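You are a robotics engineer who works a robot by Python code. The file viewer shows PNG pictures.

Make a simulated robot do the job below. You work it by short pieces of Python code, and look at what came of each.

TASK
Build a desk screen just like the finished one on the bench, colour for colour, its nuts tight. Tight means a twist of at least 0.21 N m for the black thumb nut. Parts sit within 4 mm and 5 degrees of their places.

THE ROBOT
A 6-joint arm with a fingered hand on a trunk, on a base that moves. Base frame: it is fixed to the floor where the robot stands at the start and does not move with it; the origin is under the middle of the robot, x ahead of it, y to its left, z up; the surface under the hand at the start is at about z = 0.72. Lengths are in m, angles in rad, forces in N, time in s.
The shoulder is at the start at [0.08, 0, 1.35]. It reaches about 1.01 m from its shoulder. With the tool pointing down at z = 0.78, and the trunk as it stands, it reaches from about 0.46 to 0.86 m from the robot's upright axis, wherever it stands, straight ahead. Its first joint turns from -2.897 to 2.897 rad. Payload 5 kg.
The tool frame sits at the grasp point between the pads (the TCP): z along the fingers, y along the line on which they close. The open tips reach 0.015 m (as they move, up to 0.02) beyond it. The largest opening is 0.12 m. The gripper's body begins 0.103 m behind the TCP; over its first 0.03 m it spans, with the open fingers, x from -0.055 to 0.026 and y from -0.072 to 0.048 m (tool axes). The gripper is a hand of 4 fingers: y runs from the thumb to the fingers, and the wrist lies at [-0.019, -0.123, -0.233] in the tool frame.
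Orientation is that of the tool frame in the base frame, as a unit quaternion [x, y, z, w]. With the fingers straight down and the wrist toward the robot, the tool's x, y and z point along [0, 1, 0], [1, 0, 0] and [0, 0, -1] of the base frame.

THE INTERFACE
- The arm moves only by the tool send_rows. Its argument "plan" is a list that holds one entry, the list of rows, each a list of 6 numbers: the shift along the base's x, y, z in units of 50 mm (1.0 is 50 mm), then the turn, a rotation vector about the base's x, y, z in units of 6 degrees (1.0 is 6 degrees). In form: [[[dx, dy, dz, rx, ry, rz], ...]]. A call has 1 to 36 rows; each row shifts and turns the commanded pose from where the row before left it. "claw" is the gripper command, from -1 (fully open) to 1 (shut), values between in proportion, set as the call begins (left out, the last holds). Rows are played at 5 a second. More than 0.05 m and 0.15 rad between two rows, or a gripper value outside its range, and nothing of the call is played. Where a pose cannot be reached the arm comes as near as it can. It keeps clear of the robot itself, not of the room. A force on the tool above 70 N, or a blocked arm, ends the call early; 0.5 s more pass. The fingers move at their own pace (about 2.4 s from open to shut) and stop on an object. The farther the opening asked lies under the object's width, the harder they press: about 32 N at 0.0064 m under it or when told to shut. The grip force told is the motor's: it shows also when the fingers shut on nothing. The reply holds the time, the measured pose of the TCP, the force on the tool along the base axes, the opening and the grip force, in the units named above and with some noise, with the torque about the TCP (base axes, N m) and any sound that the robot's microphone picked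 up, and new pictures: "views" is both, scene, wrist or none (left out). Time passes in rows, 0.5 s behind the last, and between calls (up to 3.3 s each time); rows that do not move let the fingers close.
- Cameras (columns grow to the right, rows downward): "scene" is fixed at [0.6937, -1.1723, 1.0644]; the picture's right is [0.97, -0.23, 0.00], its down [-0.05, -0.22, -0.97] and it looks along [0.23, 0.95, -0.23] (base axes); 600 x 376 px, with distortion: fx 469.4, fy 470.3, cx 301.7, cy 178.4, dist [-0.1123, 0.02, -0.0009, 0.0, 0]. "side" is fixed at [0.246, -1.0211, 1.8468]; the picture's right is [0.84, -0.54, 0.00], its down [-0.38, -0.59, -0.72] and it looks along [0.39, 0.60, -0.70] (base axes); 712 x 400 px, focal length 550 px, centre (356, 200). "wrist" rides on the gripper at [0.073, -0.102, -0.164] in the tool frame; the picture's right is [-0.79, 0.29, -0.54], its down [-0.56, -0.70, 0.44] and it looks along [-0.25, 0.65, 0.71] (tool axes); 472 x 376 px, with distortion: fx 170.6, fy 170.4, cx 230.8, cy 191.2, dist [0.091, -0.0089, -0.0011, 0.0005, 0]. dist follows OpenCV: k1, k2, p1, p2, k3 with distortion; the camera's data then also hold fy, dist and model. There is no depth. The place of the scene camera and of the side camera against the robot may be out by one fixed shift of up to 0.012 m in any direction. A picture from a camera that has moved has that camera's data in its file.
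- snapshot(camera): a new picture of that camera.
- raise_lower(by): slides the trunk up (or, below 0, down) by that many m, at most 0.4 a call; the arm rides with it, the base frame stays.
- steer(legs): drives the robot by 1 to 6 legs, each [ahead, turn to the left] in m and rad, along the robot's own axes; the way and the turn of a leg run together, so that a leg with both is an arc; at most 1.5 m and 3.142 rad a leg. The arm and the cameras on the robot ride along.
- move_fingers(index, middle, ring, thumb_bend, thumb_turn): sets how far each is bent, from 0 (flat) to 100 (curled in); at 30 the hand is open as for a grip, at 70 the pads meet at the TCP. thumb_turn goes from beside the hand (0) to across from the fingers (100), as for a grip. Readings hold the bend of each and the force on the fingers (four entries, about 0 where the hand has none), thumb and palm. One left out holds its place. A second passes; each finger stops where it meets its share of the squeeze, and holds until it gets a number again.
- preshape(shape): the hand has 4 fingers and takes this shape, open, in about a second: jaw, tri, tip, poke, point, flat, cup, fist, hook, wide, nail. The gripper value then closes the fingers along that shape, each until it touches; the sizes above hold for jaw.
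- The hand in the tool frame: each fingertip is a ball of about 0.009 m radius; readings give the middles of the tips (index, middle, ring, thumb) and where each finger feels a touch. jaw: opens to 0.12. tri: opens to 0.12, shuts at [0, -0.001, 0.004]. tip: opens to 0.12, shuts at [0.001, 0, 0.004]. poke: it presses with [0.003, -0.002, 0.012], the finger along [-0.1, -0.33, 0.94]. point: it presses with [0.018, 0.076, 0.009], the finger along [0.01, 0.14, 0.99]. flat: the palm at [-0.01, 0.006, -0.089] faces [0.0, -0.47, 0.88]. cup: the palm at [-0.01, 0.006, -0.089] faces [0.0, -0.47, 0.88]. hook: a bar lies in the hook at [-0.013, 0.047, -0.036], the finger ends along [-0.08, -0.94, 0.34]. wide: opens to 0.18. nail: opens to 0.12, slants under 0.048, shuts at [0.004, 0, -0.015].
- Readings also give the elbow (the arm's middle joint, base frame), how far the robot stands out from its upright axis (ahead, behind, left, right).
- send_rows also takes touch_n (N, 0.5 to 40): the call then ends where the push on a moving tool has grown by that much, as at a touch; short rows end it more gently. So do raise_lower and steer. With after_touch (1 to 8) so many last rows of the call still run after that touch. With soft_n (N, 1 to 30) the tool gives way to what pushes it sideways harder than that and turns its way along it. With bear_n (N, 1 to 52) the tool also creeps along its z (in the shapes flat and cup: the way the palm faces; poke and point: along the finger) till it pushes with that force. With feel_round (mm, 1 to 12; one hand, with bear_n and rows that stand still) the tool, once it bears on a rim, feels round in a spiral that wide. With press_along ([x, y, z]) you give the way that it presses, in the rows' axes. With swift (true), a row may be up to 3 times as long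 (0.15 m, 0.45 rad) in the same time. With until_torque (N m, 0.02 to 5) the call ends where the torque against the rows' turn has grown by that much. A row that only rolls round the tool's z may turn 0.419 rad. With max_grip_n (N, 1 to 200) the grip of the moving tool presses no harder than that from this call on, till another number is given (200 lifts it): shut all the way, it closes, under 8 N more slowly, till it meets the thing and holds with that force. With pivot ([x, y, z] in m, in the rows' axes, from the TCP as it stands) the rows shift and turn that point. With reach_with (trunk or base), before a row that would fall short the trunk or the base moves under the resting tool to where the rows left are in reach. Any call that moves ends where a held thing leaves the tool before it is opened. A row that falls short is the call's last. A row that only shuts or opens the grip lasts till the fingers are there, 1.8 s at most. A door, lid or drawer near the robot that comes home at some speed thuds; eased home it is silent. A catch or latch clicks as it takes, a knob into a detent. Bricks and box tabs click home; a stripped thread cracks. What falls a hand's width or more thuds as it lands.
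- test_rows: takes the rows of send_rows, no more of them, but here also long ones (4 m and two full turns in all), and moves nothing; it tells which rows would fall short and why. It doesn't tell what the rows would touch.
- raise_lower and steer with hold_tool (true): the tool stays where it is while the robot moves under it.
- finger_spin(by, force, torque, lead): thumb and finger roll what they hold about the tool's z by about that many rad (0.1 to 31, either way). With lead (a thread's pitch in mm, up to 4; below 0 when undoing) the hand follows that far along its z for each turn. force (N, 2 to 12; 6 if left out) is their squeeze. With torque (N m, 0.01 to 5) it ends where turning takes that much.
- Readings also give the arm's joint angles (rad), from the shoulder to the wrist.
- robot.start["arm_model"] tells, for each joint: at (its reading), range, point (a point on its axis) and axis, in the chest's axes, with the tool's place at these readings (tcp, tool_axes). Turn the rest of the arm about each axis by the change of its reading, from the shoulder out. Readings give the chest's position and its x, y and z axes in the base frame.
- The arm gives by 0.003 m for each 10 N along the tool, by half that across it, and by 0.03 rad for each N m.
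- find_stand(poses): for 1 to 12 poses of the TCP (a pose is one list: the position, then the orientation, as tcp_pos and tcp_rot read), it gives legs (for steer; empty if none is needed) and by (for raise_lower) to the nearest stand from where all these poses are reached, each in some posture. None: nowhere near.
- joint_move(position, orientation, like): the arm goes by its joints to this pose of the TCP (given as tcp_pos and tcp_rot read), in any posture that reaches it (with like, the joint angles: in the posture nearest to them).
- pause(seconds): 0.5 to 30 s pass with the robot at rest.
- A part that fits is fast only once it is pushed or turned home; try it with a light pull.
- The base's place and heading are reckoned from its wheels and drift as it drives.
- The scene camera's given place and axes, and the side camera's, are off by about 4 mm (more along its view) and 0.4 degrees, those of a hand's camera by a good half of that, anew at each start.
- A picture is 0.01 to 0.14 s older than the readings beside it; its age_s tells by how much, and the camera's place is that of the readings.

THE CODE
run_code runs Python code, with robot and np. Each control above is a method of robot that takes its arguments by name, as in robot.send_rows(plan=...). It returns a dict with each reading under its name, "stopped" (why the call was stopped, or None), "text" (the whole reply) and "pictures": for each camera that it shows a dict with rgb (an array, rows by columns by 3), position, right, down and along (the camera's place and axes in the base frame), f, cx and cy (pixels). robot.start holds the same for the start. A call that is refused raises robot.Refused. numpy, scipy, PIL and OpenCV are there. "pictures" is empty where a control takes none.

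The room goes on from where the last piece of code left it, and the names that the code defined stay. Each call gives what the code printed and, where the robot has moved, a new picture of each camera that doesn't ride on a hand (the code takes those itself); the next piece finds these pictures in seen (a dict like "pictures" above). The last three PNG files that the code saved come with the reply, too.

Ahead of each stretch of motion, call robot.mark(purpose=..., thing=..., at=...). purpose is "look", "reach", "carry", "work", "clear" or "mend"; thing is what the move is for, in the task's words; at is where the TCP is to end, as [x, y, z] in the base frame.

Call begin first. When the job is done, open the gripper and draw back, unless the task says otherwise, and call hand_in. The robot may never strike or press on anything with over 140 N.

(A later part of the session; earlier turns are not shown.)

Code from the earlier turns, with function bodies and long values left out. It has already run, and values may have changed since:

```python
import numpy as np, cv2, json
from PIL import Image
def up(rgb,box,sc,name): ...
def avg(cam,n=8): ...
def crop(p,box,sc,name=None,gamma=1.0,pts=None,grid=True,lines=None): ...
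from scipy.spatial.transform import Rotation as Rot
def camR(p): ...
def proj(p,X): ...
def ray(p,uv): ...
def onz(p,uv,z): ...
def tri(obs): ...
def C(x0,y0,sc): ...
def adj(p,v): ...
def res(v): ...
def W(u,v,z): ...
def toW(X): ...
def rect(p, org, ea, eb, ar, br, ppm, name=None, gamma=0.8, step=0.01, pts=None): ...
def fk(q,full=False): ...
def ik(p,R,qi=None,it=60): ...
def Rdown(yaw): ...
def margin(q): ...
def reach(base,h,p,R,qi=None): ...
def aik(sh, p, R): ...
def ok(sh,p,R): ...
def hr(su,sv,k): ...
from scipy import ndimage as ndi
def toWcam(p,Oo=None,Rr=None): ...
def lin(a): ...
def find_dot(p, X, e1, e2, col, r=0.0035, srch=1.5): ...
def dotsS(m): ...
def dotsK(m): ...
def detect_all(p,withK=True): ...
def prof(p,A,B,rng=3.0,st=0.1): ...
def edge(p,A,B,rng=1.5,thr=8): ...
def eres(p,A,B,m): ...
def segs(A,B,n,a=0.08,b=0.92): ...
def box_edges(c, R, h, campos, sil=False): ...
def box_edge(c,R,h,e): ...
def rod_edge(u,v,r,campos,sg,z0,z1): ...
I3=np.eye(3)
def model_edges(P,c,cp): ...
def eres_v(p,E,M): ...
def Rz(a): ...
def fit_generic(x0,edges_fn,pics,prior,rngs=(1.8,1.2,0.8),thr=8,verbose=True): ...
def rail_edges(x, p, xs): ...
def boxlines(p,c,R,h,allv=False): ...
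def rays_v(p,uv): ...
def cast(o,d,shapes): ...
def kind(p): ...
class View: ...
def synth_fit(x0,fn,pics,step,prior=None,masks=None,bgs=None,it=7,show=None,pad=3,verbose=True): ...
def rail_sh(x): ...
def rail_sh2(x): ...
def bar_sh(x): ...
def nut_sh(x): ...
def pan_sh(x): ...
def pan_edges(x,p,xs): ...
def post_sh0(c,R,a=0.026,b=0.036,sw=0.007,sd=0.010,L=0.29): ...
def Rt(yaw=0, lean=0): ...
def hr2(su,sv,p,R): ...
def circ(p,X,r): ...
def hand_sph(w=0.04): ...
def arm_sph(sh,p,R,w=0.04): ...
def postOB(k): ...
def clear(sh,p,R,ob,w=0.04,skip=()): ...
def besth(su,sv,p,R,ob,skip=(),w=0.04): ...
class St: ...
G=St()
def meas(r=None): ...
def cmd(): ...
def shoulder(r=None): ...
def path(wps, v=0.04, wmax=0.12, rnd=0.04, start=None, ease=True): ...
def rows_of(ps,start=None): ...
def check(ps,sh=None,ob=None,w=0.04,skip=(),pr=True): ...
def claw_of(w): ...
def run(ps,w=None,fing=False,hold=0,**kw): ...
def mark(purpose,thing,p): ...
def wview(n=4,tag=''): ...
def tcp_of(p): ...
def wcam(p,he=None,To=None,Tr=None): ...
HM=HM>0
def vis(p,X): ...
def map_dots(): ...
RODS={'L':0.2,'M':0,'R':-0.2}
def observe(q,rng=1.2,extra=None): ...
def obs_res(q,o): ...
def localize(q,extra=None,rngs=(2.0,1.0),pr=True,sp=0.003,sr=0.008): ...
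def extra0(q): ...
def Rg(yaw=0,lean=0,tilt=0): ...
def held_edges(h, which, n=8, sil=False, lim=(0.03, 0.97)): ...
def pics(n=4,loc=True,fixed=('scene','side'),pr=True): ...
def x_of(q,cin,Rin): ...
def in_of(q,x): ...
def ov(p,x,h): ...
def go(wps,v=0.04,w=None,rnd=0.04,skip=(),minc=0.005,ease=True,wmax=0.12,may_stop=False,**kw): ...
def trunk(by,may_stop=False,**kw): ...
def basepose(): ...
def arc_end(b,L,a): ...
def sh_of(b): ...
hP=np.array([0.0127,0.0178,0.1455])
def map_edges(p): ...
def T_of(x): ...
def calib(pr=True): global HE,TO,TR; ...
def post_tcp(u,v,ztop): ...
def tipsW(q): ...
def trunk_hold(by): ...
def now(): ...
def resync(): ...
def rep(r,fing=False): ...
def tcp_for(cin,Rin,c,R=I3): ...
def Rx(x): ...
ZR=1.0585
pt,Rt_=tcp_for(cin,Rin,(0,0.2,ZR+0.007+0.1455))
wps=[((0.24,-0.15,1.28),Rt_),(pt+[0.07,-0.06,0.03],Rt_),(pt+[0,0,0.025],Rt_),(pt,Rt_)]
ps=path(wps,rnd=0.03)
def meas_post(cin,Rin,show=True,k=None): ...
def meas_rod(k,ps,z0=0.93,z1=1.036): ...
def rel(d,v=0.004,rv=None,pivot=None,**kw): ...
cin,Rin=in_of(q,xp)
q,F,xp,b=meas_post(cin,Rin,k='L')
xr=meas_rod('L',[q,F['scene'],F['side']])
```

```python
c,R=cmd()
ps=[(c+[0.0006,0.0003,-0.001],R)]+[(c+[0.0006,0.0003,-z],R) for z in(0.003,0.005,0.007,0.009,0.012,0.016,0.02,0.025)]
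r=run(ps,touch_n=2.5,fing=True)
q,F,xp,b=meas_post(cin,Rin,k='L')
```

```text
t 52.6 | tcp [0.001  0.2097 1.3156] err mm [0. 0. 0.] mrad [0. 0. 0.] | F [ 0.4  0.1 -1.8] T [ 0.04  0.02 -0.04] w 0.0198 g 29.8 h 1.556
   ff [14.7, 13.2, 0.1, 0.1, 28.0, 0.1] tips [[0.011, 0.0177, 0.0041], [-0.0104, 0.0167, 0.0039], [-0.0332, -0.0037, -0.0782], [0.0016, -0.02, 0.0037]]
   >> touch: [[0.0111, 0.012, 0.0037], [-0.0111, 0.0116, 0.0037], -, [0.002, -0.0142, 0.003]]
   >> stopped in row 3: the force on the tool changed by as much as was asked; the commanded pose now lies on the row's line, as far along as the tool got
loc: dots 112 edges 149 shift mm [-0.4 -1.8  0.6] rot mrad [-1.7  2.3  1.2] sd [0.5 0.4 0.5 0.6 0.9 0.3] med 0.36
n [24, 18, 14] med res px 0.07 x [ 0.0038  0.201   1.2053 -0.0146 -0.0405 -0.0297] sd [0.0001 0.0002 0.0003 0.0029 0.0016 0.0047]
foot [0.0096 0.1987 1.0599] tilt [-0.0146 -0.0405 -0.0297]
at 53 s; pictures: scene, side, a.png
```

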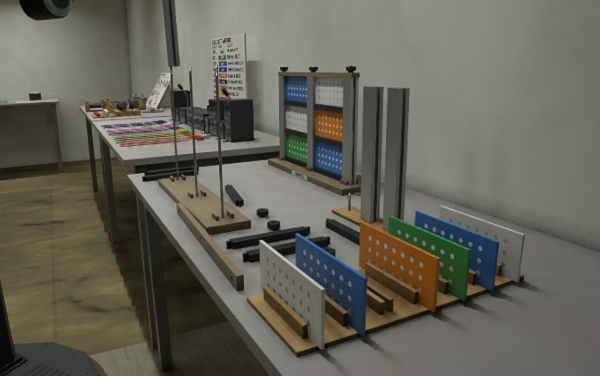

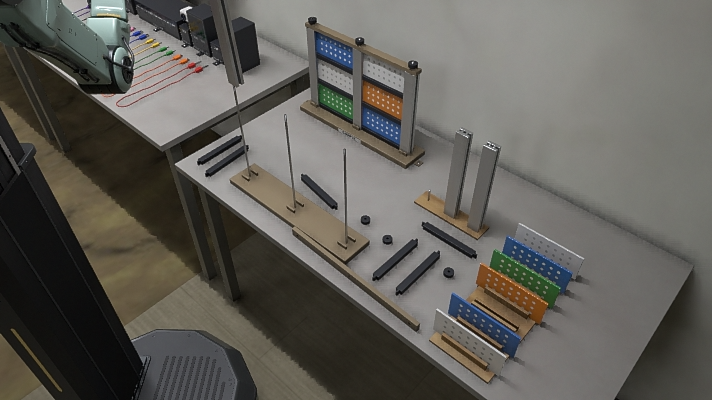

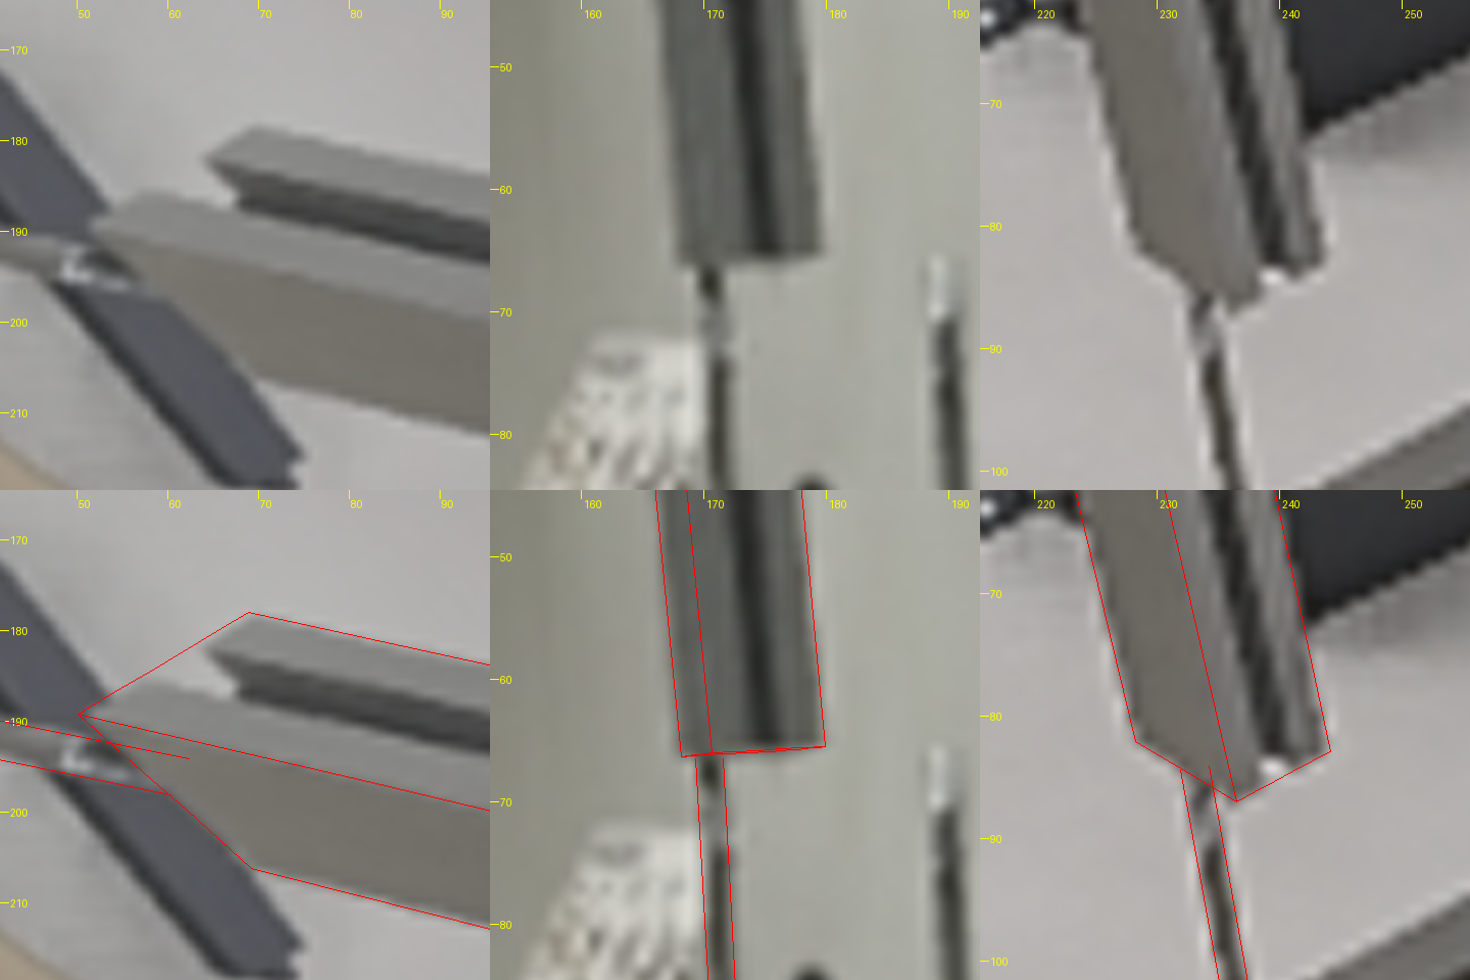

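```python
print([ (l['t'],l['bend']) for l in G.log[-6:]])
mark('mend','post',post_tcp(0,0.2,1.0585+0.297))
rel([0,0,0.005],v=0.003)
b_=G.r['bend']; print(b_)
r=robot.move_fingers(index=64.5,middle=64.5,thumb_bend=62.5); rep(r,True); print(r['bend'])
cin0,Rin0=cin,Rin
cin,Rin=in_of(q,xp)
def meas_post2(cands,k):
    q,F=pics(); best=None
    for cin,Rin in cands:
        x=fit_generic(x_of(q,cin,Rin),held_edges(hP,(2,0,1),lim=(0.03,0.85)),[q,F['side'],F['scene']],[.003,.003,.003,.03,.03,.04],rngs=(3,2,1.2,0.8),verbose=False)
        n=sum(edge(p,a,b,0.4) is not None for p in(q,F['side'],F['scene']) for a,b in held_edges(hP,(2,),lim=(0.03,0.85))(x,p,x))
        if best is None or n>best[0]: best=(n,x)
    return in_of(q,best[1])
cin,Rin=meas_post2([(cin0,Rin0),(cin,Rin)],'L')
q,F,xp,b=meas_post(cin,Rin,k='L')
```

```text
[(41.3, [64.0, 64.0, 99.0, 61.0, 100.0]), (44.2, [64.0, 64.0, 100.0, 61.0, 100.0]), (46.4, [64.0, 64.0, 100.0, 61.0, 100.0]), (50.7, [64.0, 65.0, 100.0, 61.0, 100.0]), (51.4, [64.0, 65.0, 100.0, 61.0, 100.0]), (52.6, [64.0, 65.0, 100.0, 61.0, 100.0])]
rows 2 clear 0.254 rodL/20 at row 0; joint margin 0.06 at row 1
t 53.3 | tcp [0.0012 0.2087 1.3208] err mm [ 0.2 -1.   0.3] mrad [-1.1 -0.6  1. ] | F [ 0.2 -0.1 -1.7] T [-0.   -0.01  0.  ] w 0.0198 g 29.8 h 1.556
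[64.0, 65.0, 100.0, 61.0, 100.0]
t 54.3 | tcp [0.0013 0.2088 1.3212] err mm [ 0.3 -0.9  0.6] mrad [-1.3 -1.6  1.1] | F [-0.3 -0.2 -0.8] T [-0.01 -0.01  0.03] w 0.0282 g 2.1 h 1.556
   ff [1.6, 0.1, 0.0, 0.1, 1.5, 0.1] tips [[0.0062, 0.0178, 0.0036], [-0.0097, 0.0195, 0.0034], [-0.0332, -0.0037, -0.0782], [-0.0049, -0.0238, 0.0048]]
   >> touch: [[0.0037, 0.0126, 0.0052], -, -, [-0.0032, -0.0146, 0.0044]]
[65.0, 63.0, 100.0, 65.0, 100.0]
loc: dots 112 edges 143 shift mm [-0.7 -0.7  1. ] rot mrad [-0.6  2.9  0. ] sd [0.4 0.4 0.5 0.6 0.8 0.3] med 0.4
loc: dots 112 edges 141 shift mm [-0.7 -0.8  1. ] rot mrad [-0.6  3.   0. ] sd [0.4 0.4 0.5 0.6 0.8 0.3] med 0.38
n [8, 20, 7] med res px 0.05 x [ 0.0018  0.2025  1.2053 -0.0216  0.0197  0.1118] sd [0.0001 0.0005 0.0003 0.0027 0.0015 0.0122]
foot [-0.0009  0.1992  1.0598] tilt [-0.0216  0.0197  0.1118]
at 54 s; pictures: scene, side, a.png
```

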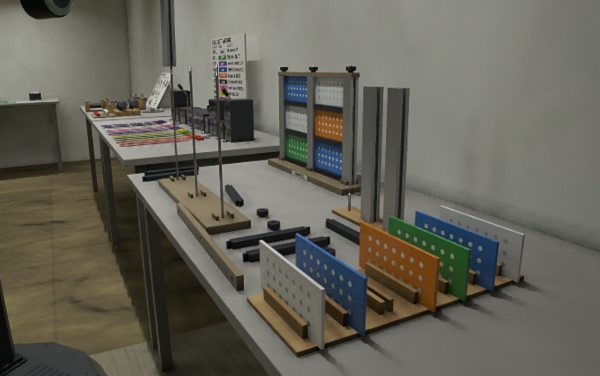

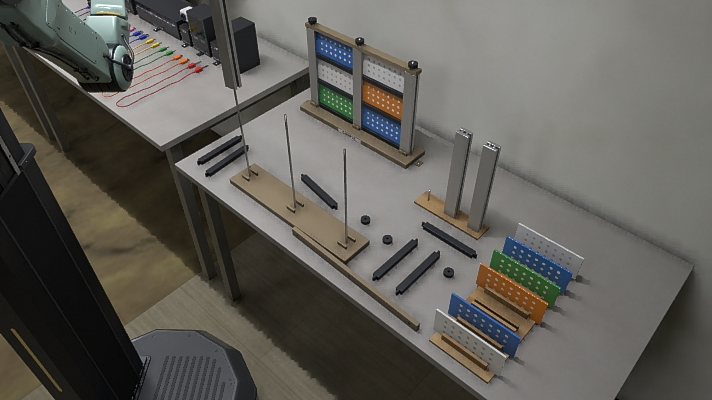

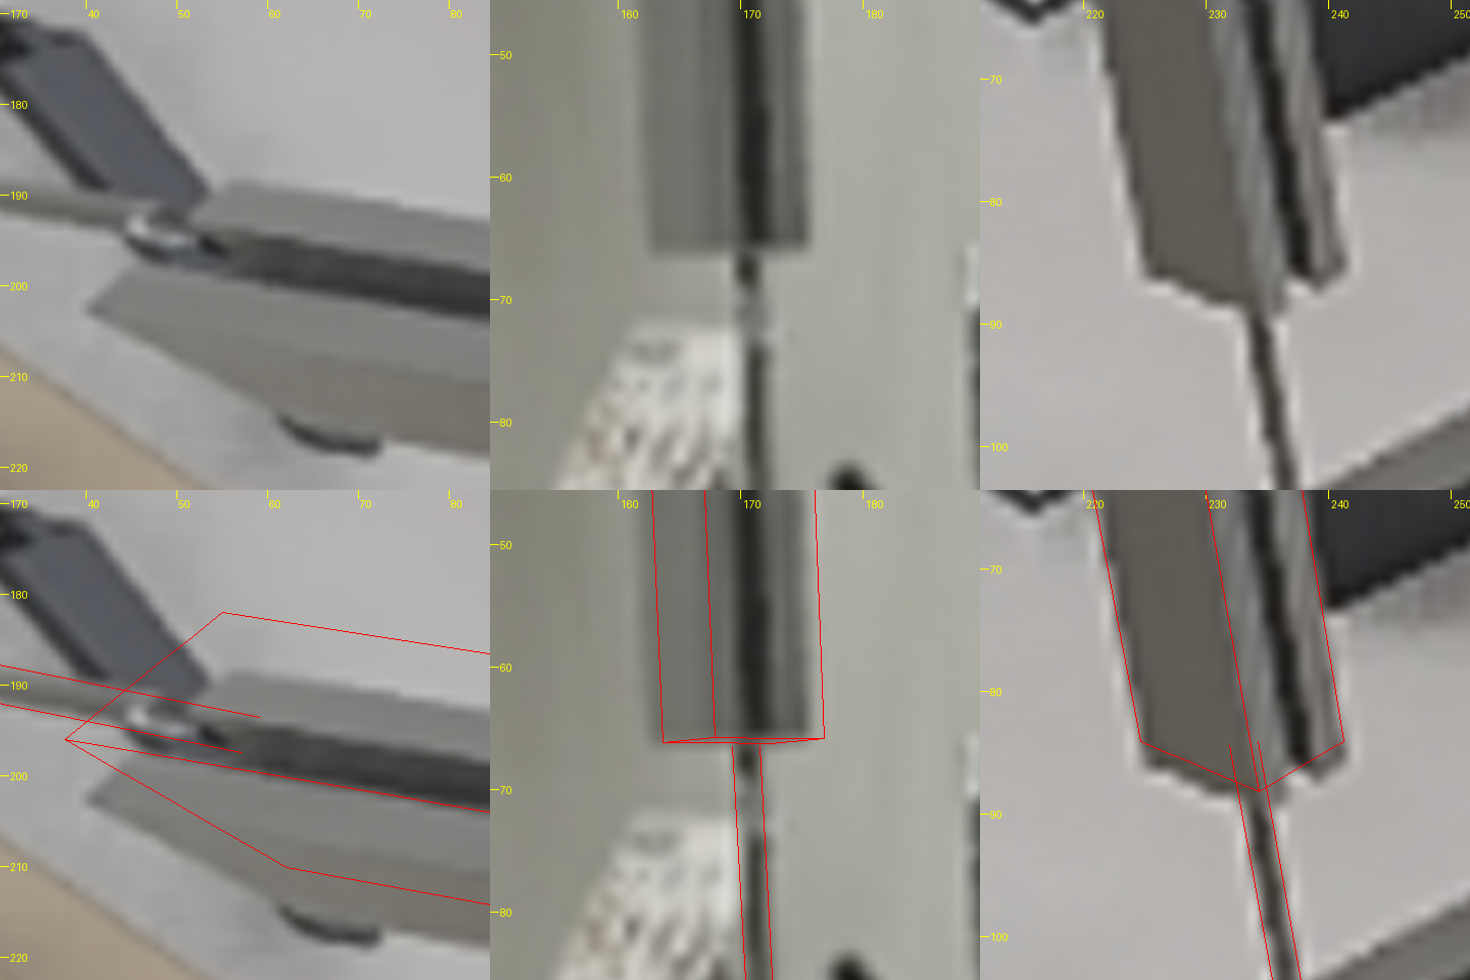

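```python
r=robot.move_fingers(index=67,middle=67,thumb_bend=68); rep(r,True); print(r['bend'])
q,F=pics()
crop(q,(20,110,320,330),4.5,'a.png')
crop(F['scene'],(145,0,205,90),10,'b.png',0.7)
crop(F['side'],(195,0,265,110),9,'c.png',0.7)
```

```text
t 55.1 | tcp [0.0014 0.2081 1.324 ] err mm [ 0.4 -1.6  3.5] mrad [-1.9 -3.2  1.6] | F [-0.2 -0.1  2.6] T [-0.01 -0.01  0.02] w 0.0263 g 18.9 h 1.556
   ff [10.4, 8.5, 0.1, 0.0, 19.1, 0.0] tips [[0.0112, 0.0231, 0.0081], [-0.0132, 0.0232, 0.0083], [-0.0332, -0.0037, -0.0782], [-0.0007, -0.0166, 0.0051]]
   >> touch: [[0.0116, 0.0173, 0.0065], [-0.0138, 0.0162, 0.0078], -, [-0.001, -0.0087, 0.0056]]
[58.0, 58.0, 100.0, 69.0, 100.0]
loc: dots 112 edges 135 shift mm [-1.2  0.4  0.1] rot mrad [-0.8  2.  -0.2] sd [0.5 0.4 0.6 0.6 0.8 0.3] med 0.38
at 55 s; pictures: scene, side, a.png, b.png, c.png
```

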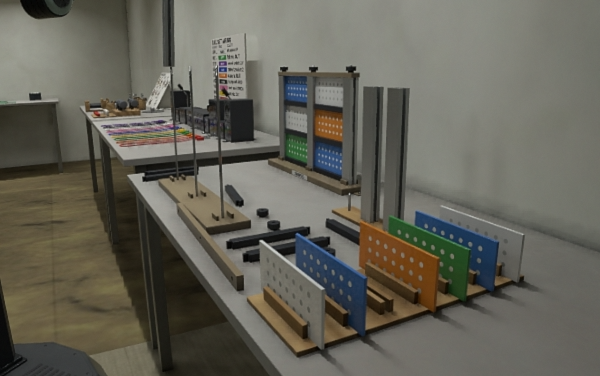

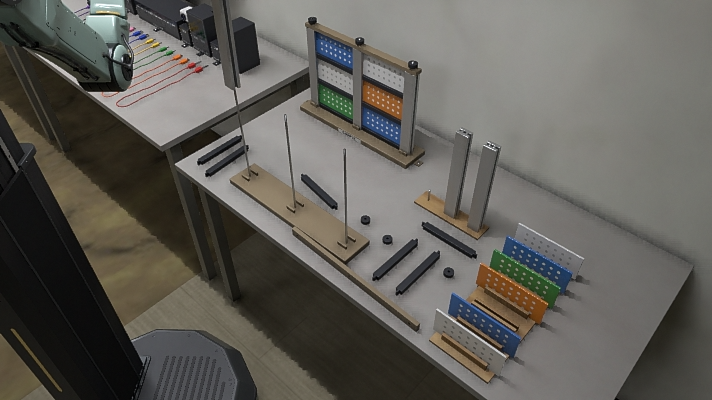

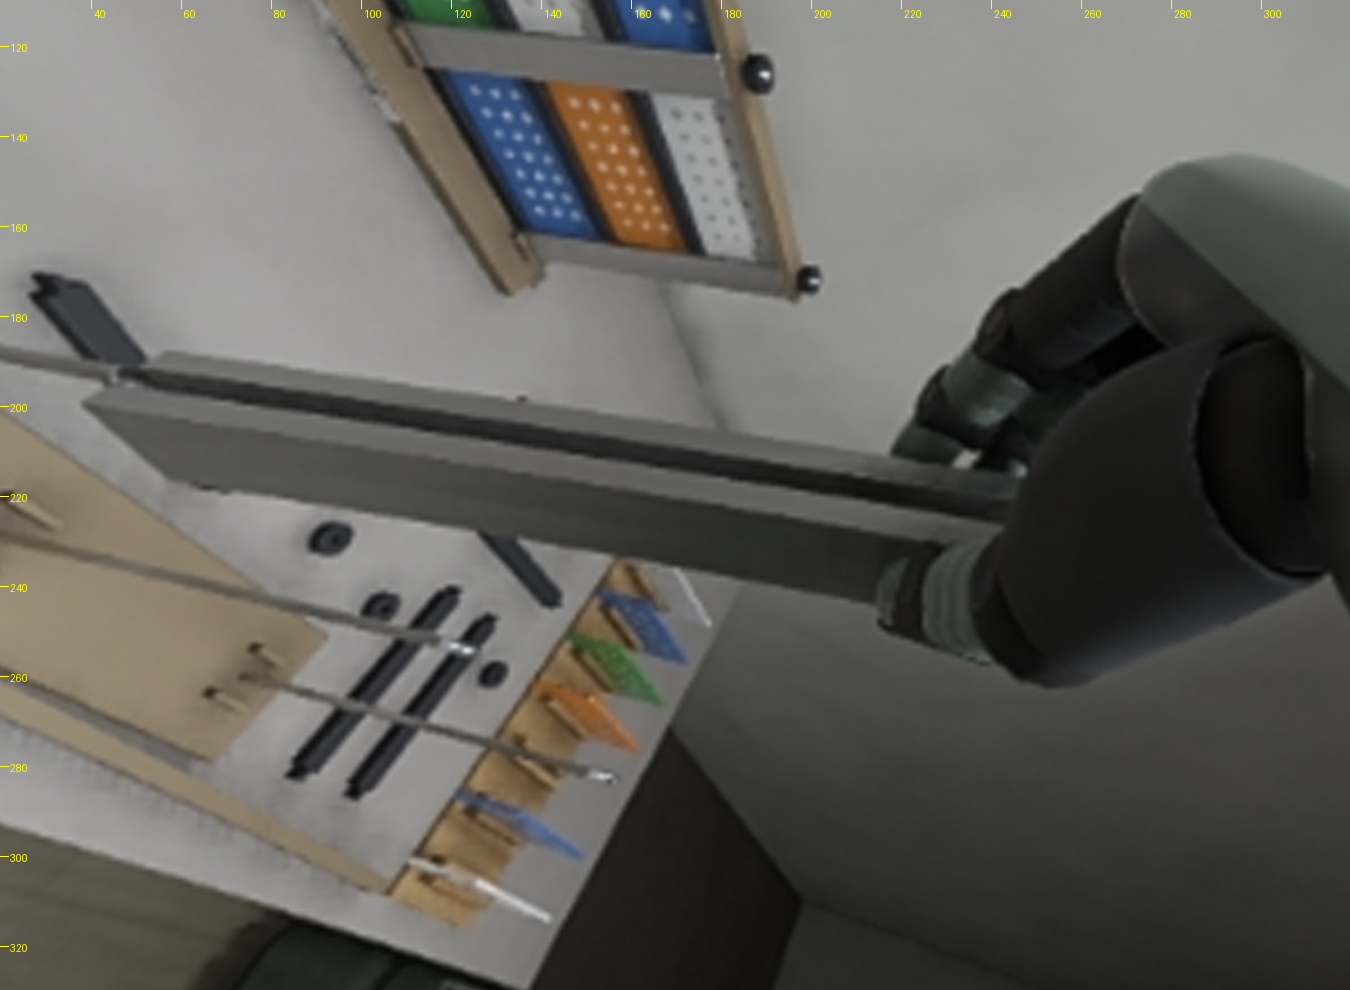

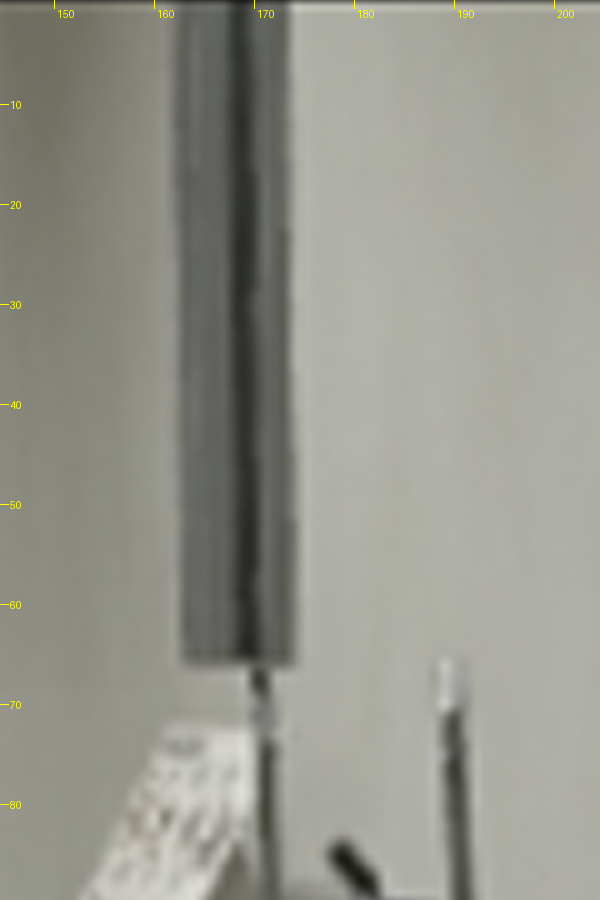

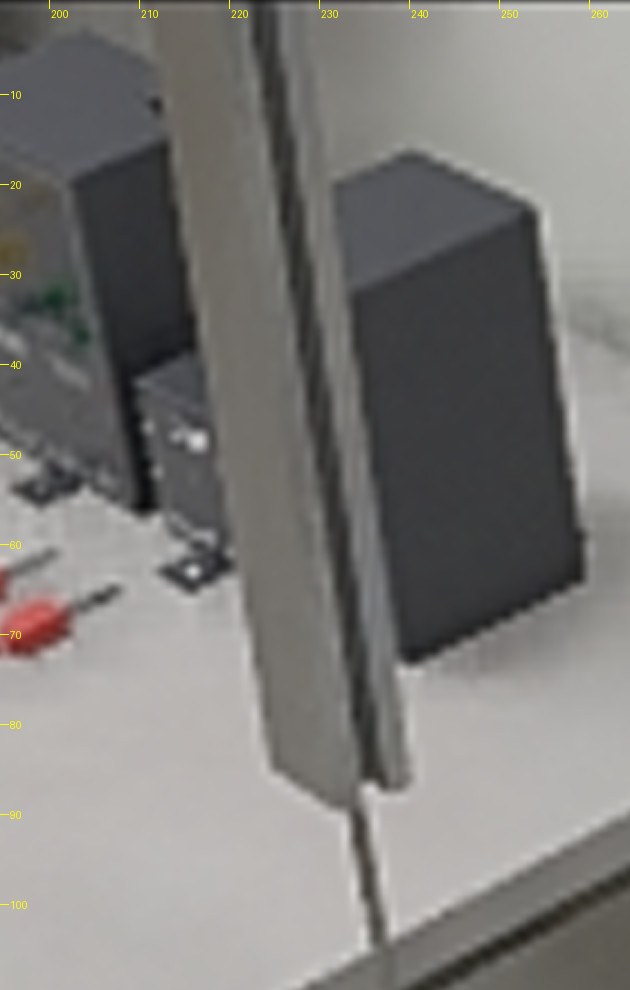

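```python
rel([0,0,0.009],v=0.003,fing=True)
q,F=pics()
crop(q,(20,150,260,290),6,'a.png')
crop(F['scene'],(145,0,205,90),10,'b.png',0.7)
crop(F['side'],(195,0,265,110),9,'c.png',0.7)
def score(x,h,ps,which=(2,),lim=(0.03,0.85)):
    n=0
    for p in ps:
        E=held_edges(h,which,sil=True,lim=lim)(x,p,x)
        n+=sum(edge(p,a,b,0.5) is not None for a,b in E)
    return n
def gradmap(p):
    if p.get('_gid') is not p['rgb']:
        a=np.asarray(p['rgb'],np.float32); g=np.sqrt((cv2.Sobel(a,-1,1,0)**2+cv2.Sobel(a,-1,0,1)**2).mean(2))/8
        p['_g']=np.minimum(g,15); p['_gid']=p['rgb']
    return p['_g']
from scipy.optimize import differential_evolution
def coarse(x0,h,ps,span,which=(2,),lim=(0.03,0.85),seed=0):
    gs=[cv2.GaussianBlur(gradmap(p),(0,0),0.6) for p in ps]; t=np.linspace(*lim,14)[:,None]
    def f(d):
        x=x0+d; R=Rx(x); s_=0
        for p,g in zip(ps,gs):
            P=np.concatenate([a+(b-a)*t for a,b in[box_edge(x[:3],R,h,e) for e in box_edges(x[:3],R,h,p['position'],True) if e[0] in which]])
            uv=proj(p,P); val=ndi.map_coordinates(g,[uv[:,1],uv[:,0]],order=1)
            if kind(p)=='wrist':
                i=np.clip(np.round(uv).astype(int),0,[471,375]); val=val*~HM[i[:,1],i[:,0]]
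            s_+=val.mean()
        return -s_
    r=differential_evolution(f,[(-a,a) for a in span],seed=seed,maxiter=40,popsize=12,polish=False,tol=1e-3); return x0+r.x,r.fun
x0=np.array([-0.001,0.195,1.21,-0.04,0.04,0.0])
x0,fv=coarse(x0,hP,[q,F['scene'],F['side']],[0.01,0.012,0.0001,0.06,0.06,0.15]); print(x0,fv)
cin,Rin=in_of(q,x0)
```

```text
rows 3 clear 0.259 rodL/20 at row 0; joint margin 0.05 at row 2
t 56.0 | tcp [0.0013 0.2097 1.3307] err mm [ 0.3 -0.   1.1] mrad [-0.3 -2.3  0.8] | F [-0.4  0.4 -1.6] T [ 0.05 -0.02  0.01] w 0.0263 g 18.6 h 1.556
   ff [11.4, 7.3, 0.0, 0.0, 18.6, 0.0] tips [[0.0112, 0.0231, 0.0081], [-0.0132, 0.0232, 0.0083], [-0.0332, -0.0037, -0.0782], [-0.0006, -0.016, 0.0052]]
   >> touch: [[0.0109, 0.0165, 0.0062], [-0.0135, 0.0164, 0.0081], -, [0.0006, -0.0084, 0.0065]]
loc: dots 112 edges 147 shift mm [-0.9 -1.2 -0. ] rot mrad [-0.7  3.4  0.2] sd [0.4 0.4 0.6 0.6 0.9 0.3] med 0.38
[ 0.0021  0.1969  1.2099 -0.0071  0.0201 -0.0985] -32.167579650878906
at 56 s; pictures: scene, side, a.png, b.png, c.png
```

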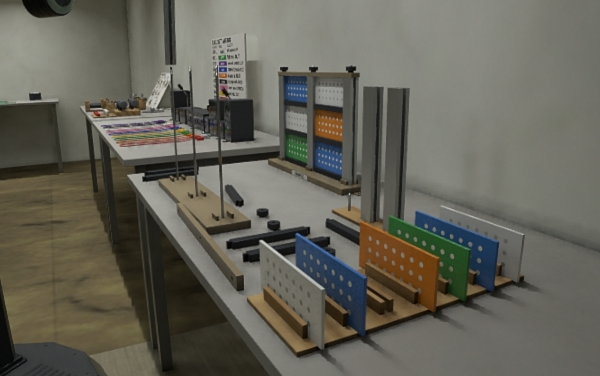

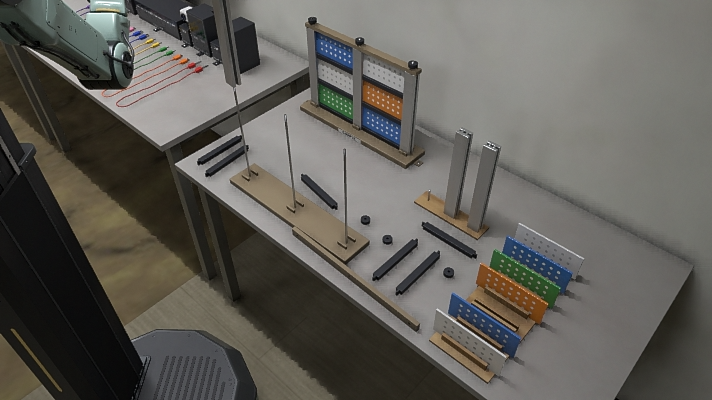

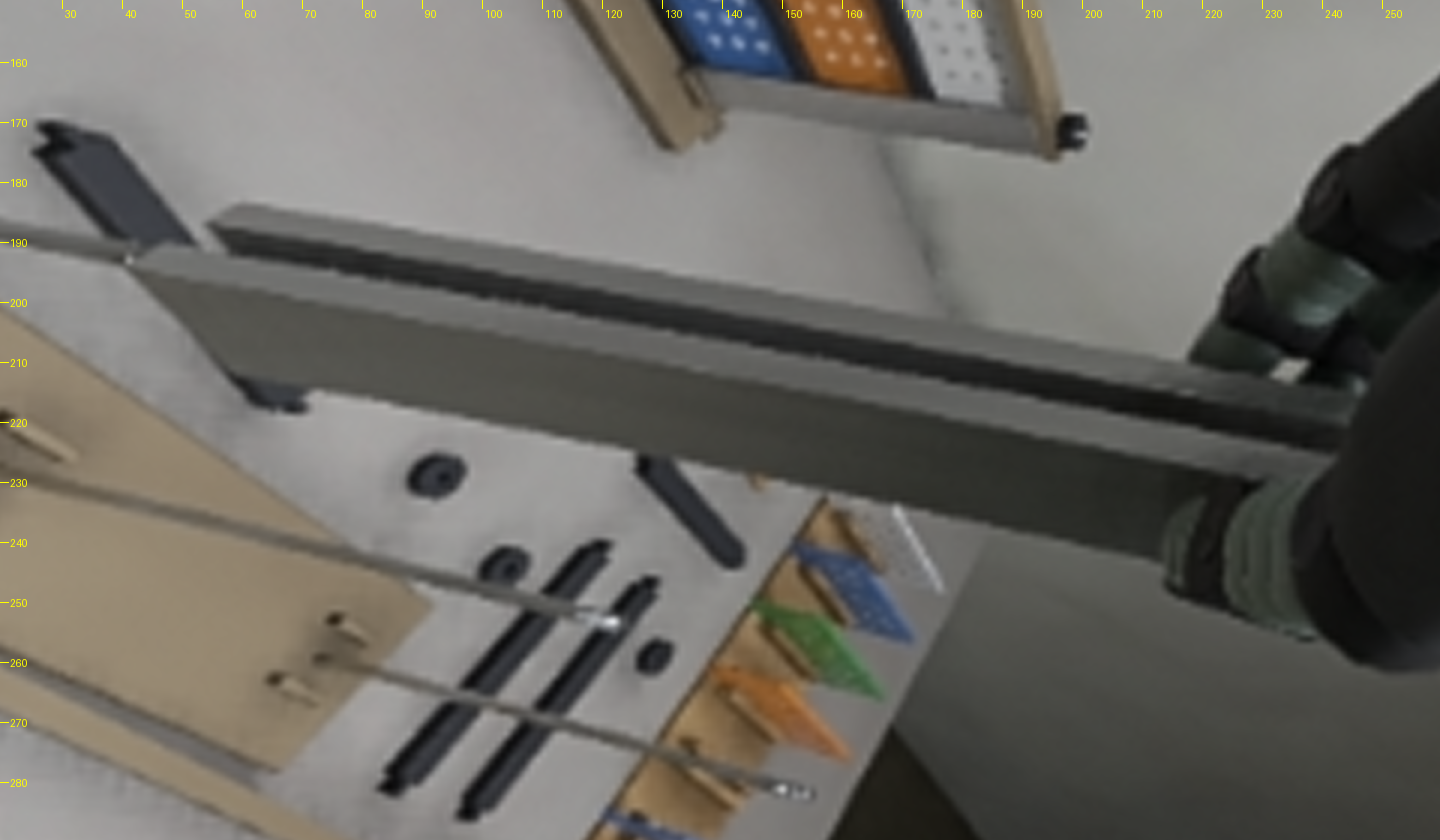

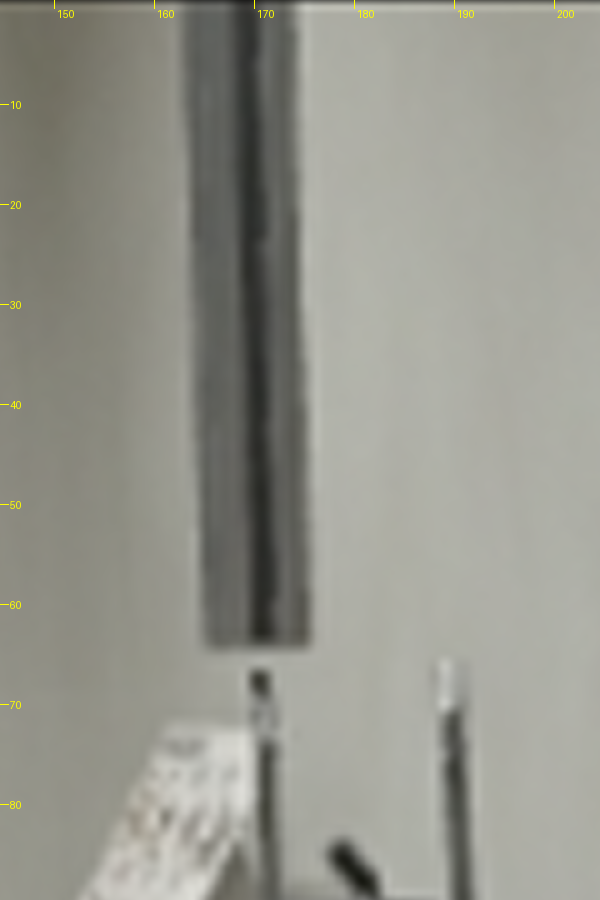

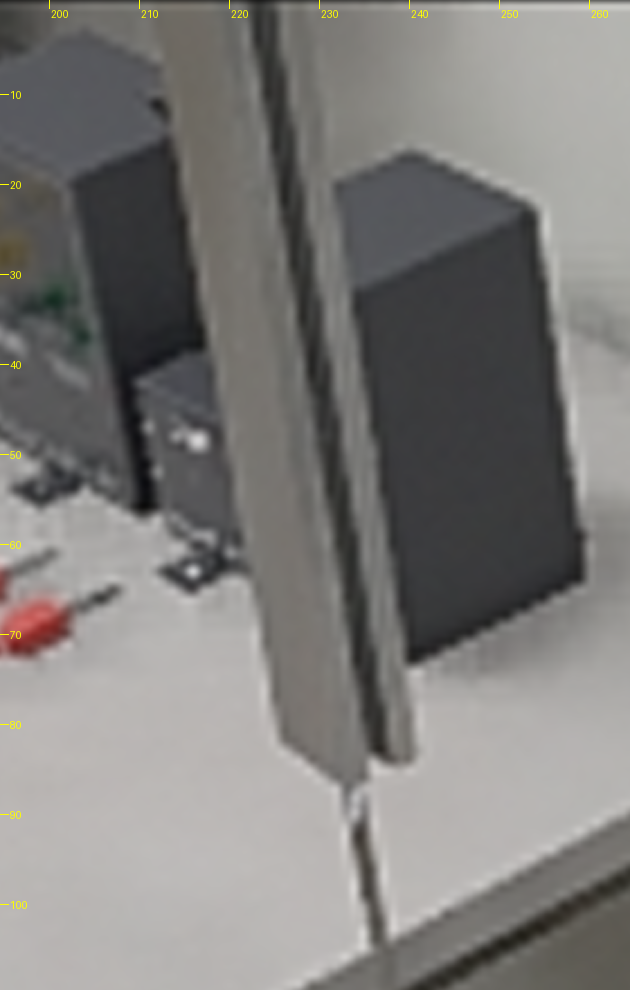

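```python
ZR=1.0595
def post_edges(x,p,xs,lim=(0.02,0.8),n=8):
    def mk(x):
        R=Rx(x); c=x[:3]; h=hP+np.array([x[6],x[7],0]); Rs_=Rx(xs); E=[]
        for e in box_edges(xs[:3],Rs_,hP,p['position']):
            if e[0]==2: E+=segs(*box_edge(c,R,h,e),n,*lim)
            elif e[2]==-1: E+=segs(*box_edge(c,R,h,e),1,0.2,0.8) if e[0]==1 else segs(*box_edge(c,R,h,e),1,0.08,0.3)+segs(*box_edge(c,R,h,e),1,0.7,0.92)
        sg=np.sign((p['position']-xs[:3])@Rs_[:,1])
        for su in(-1,1):
            m=c+R[:,1]*sg*h[1]+R[:,0]*su*x[8]; E+=segs(m-R[:,2]*h[2],m+R[:,2]*h[2],n,*lim)
        return np.array(E)
    b=mk(xs); return mk(x)[vis(p,b[:,0])&vis(p,b[:,1])]
def fit_post(x0,ps,verbose=True,rngs=(2,1.2,0.8)):
    x=fit_generic(x0[:6],held_edges(hP,(2,0,1),lim=(0.03,0.85)),ps,[.003,.003,.003,.03,.03,.04],rngs=rngs,verbose=False)
    return fit_generic(np.r_[x,0,0,0.0037],post_edges,ps,[.003,.003,.003,.02,.02,.03,.0003,.0003,.0004],rngs=(0.8,0.7),verbose=verbose)
def foot(x): return x[:3]-Rx(x)[:,2]*0.1455
def meas_post(cin,Rin,k,crs=False,show=True):
    q,F=pics(n=6); ps=[q,F['scene'],F['side']]; x0=x_of(q,cin,Rin)
    if crs: x0,_=coarse(x0,hP,ps,[0.008,0.008,0.0001,0.05,0.05,0.08])
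    xp=fit_post(x0,ps); b=foot(xp); xr=np.array([0,RODS[k]])
    if b[2]>1.05: xr=meas_rod(k,ps)
    print('foot',b,'foot-rod mm',np.round((b[:2]-xr[:2])*1e3,2),'gap %.1f'%((b[2]-ZR)*1e3),'tilt mrad',np.round(xp[3:6]*1e3,1))
    if show:
        ims=[]
        for p,sc in((q,9),(F['scene'],12),(F['side'],12)):
            c=proj(p,[0,RODS[k],max(ZR,b[2])])[0].astype(int); w_=int(250/sc); L=ov(p,xp,hP)
            L+=[[tuple(a) for a in proj(p,np.array(rod_edge(0,RODS[k],0.003,p['position'],sg,0.99,ZR)))] for sg in(-1,1)]
            ims.append(np.concatenate([np.array(crop(p,(c[0]-w_,c[1]-w_,c[0]+w_,c[1]+w_),sc,gamma=0.75,lines=l).resize((400,400))) for l in(None,L)]))
        Image.fromarray(np.concatenate(ims,1)).save('a.png')
    return q,F,xp,b,xr
q,F,xp,b,xr=meas_post(cin,Rin,'L'); cin,Rin=in_of(q,xp)
def align(xp,b,xr,gap,rot=True,v=0.003,**kw):
    d=np.r_[xr[:2]-b[:2],ZR+gap-b[2]]
    return rel(d,v=v,rv=-xp[3:6] if rot else None,pivot=b,wmax=0.03,**kw)
align(xp,b,xr,0.004)
q,F,xp,b,xr=meas_post(cin,Rin,'L'); cin,Rin=in_of(q,xp)
```

```text
loc: dots 112 edges 147 shift mm [-0.9 -1.2 -0. ] rot mrad [-0.7  3.3  0.2] sd [0.4 0.4 0.6 0.6 0.9 0.3] med 0.38
n [42, 26, 33] med res px 0.06 x [ 0.0021  0.1973  1.2097 -0.0052  0.0196 -0.0947 -0.0001 -0.0001  0.0038] sd [0.0001 0.0001 0.0003 0.0016 0.0011 0.0049 0.0001 0.0001 0.0001]
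n [6, 7, 7] med res px 0.12 x [-0.      0.2001  0.0027] sd [0.0002 0.0003 0.0001]
foot [-0.0008  0.1967  1.0642] foot-rod mm [-0.8  -3.46] gap 4.7 tilt mrad [ -5.2  19.6 -94.7]
rows 4 clear 0.265 rodL/20 at row 3; joint margin 0.06 at row 0
t 57.0 | tcp [-0.0027  0.2105  1.3283] err mm [ 1.9 -1.2 -0.7] mrad [-6.6 -2.6 -2.7] | F [-0.3  0.3 -2. ] T [ 0.   -0.   -0.02] w 0.0263 g 18.3 h 1.556
loc: dots 112 edges 143 shift mm [-1.7 -1.1  1.2] rot mrad [-0.2  0.5  1.2] sd [0.5 0.4 0.6 0.6 0.9 0.3] med 0.34
n [42, 27, 36] med res px 0.06 x [ 0.0012  0.1985  1.2093 -0.0066 -0.0029 -0.0098 -0.     -0.0002  0.0038] sd [0.0001 0.0001 0.0002 0.0015 0.0011 0.0049 0.0001 0.0001 0.0001]
n [6, 7, 8] med res px 0.13 x [0.     0.2002 0.0028] sd [0.0002 0.0003 0.0002]
foot [0.0017 0.1976 1.0638] foot-rod mm [ 1.65 -2.61] gap 4.3 tilt mrad [-6.6 -2.9 -9.8]
at 57 s; pictures: scene, side, a.png
```

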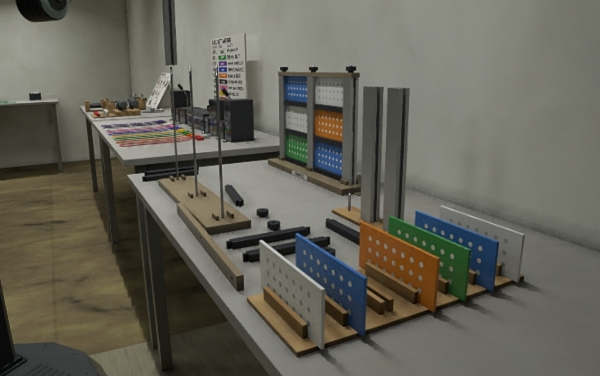

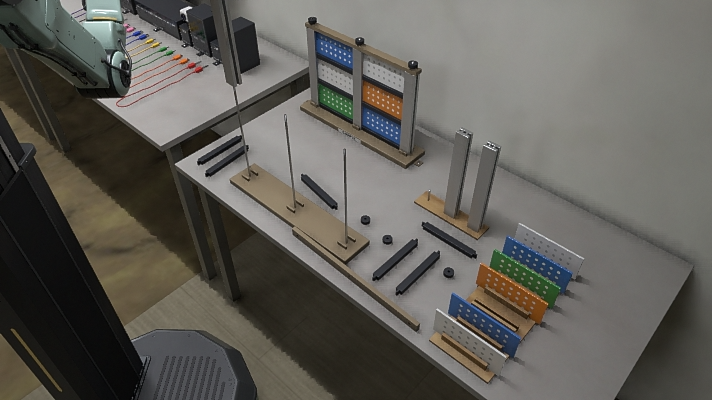

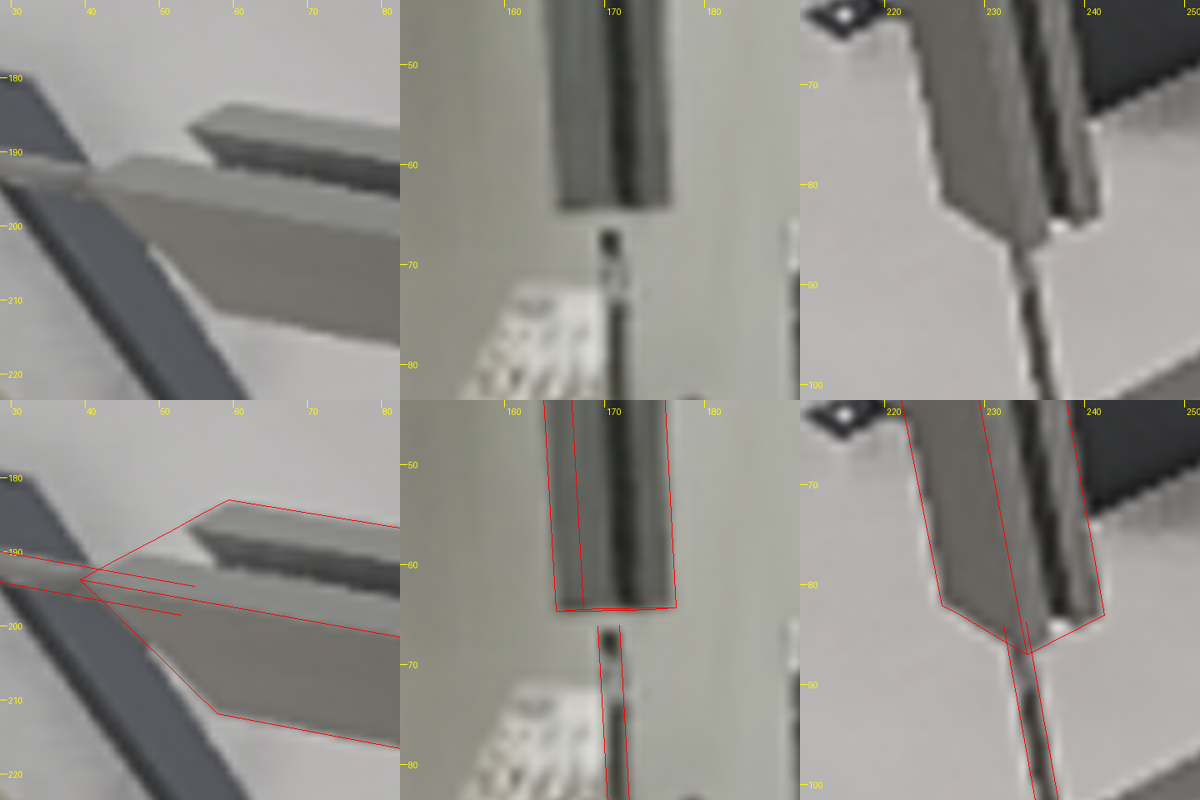

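```python
align(xp,b,xr,0.0025,rot=False,v=0.002)
q,F,xp,b,xr=meas_post(cin,Rin,'L'); cin,Rin=in_of(q,xp)
```

```text
rows 2 clear 0.264 rodL/20 at row 1; joint margin 0.09 at row 1
t 57.7 | tcp [-0.0065  0.2131  1.3277] err mm [-0.3 -1.2  0.6] mrad [-6.3 -4.8 -5.5] | F [-0.6  0.2 -2.1] T [ 0.01  0.02 -0.03] w 0.0263 g 18.7 h 1.556
loc: dots 111 edges 140 shift mm [ 0.3 -1.5  1. ] rot mrad [0.2 2.8 2. ] sd [0.5 0.4 0.6 0.6 0.9 0.3] med 0.36
n [42, 26, 34] med res px 0.06 x [-0.0007  0.2012  1.2083 -0.0044 -0.0012 -0.0104 -0.0001 -0.0002  0.0038] sd [0.0001 0.0001 0.0003 0.0015 0.001  0.0054 0.0001 0.0001 0.0001]
n [6, 8, 8] med res px 0.16 x [-0.      0.2002  0.0028] sd [0.0002 0.0003 0.0002]
foot [-0.0006  0.2005  1.0628] foot-rod mm [-0.54  0.36] gap 3.3 tilt mrad [ -4.4  -1.2 -10.4]
at 58 s; pictures: scene, side, a.png
```

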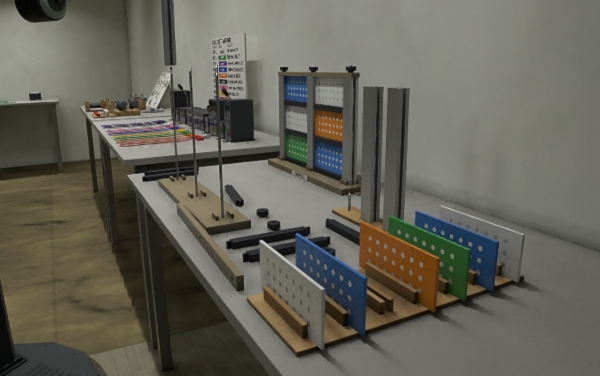

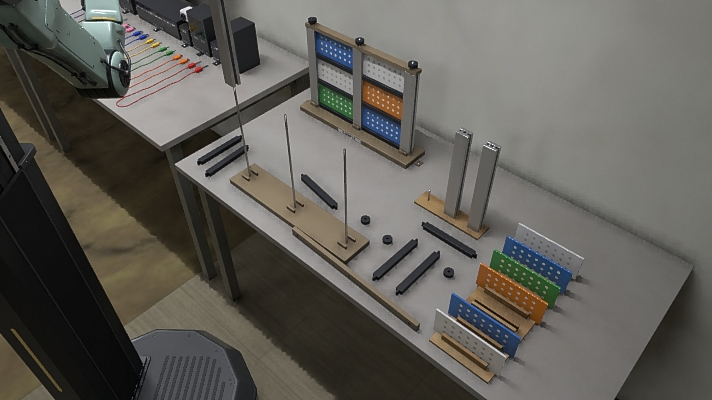

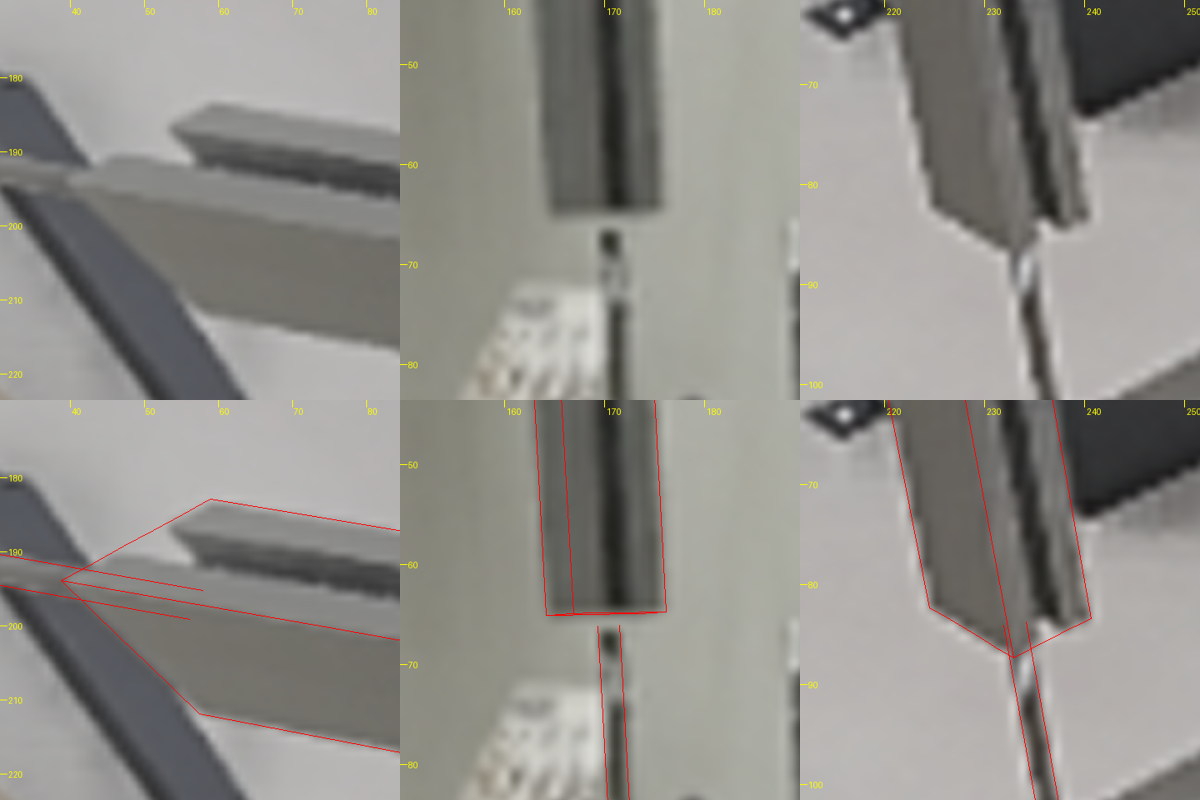

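```python
align(xp,b,xr,0.001,rot=False,v=0.0012)
q,F,xp,b,xr=meas_post(cin,Rin,'L'); cin,Rin=in_of(q,xp)
```

```text
rows 3 clear 0.261 rodL/20 at row 2; joint margin 0.09 at row 0
t 58.5 | tcp [-0.0034  0.2124  1.3264] err mm [ 2.3 -1.5  1.6] mrad [-5.8 -3.  -4.8] | F [-0.9 -0.7 -2.1] T [ 0.04 -0.01  0.01] w 0.0263 g 18.3 h 1.556
loc: dots 112 edges 144 shift mm [-1.1 -1.5 -0.1] rot mrad [0.  1.8 1.6] sd [0.5 0.4 0.6 0.6 0.9 0.3] med 0.37
n [40, 26, 36] med res px 0.06 x [ 0.0006  0.2011  1.206  -0.0031 -0.0016 -0.0085 -0.0001 -0.0002  0.0038] sd [0.0001 0.0002 0.0003 0.0017 0.0012 0.0054 0.0001 0.0001 0.0001]
n [6, 7, 8] med res px 0.15 x [0.     0.2002 0.0028] sd [0.0002 0.0003 0.0002]
foot [0.0008 0.2006 1.0605] foot-rod mm [0.84 0.39] gap 1.0 tilt mrad [-3.1 -1.6 -8.5]
at 59 s; pictures: scene, side, a.png
```

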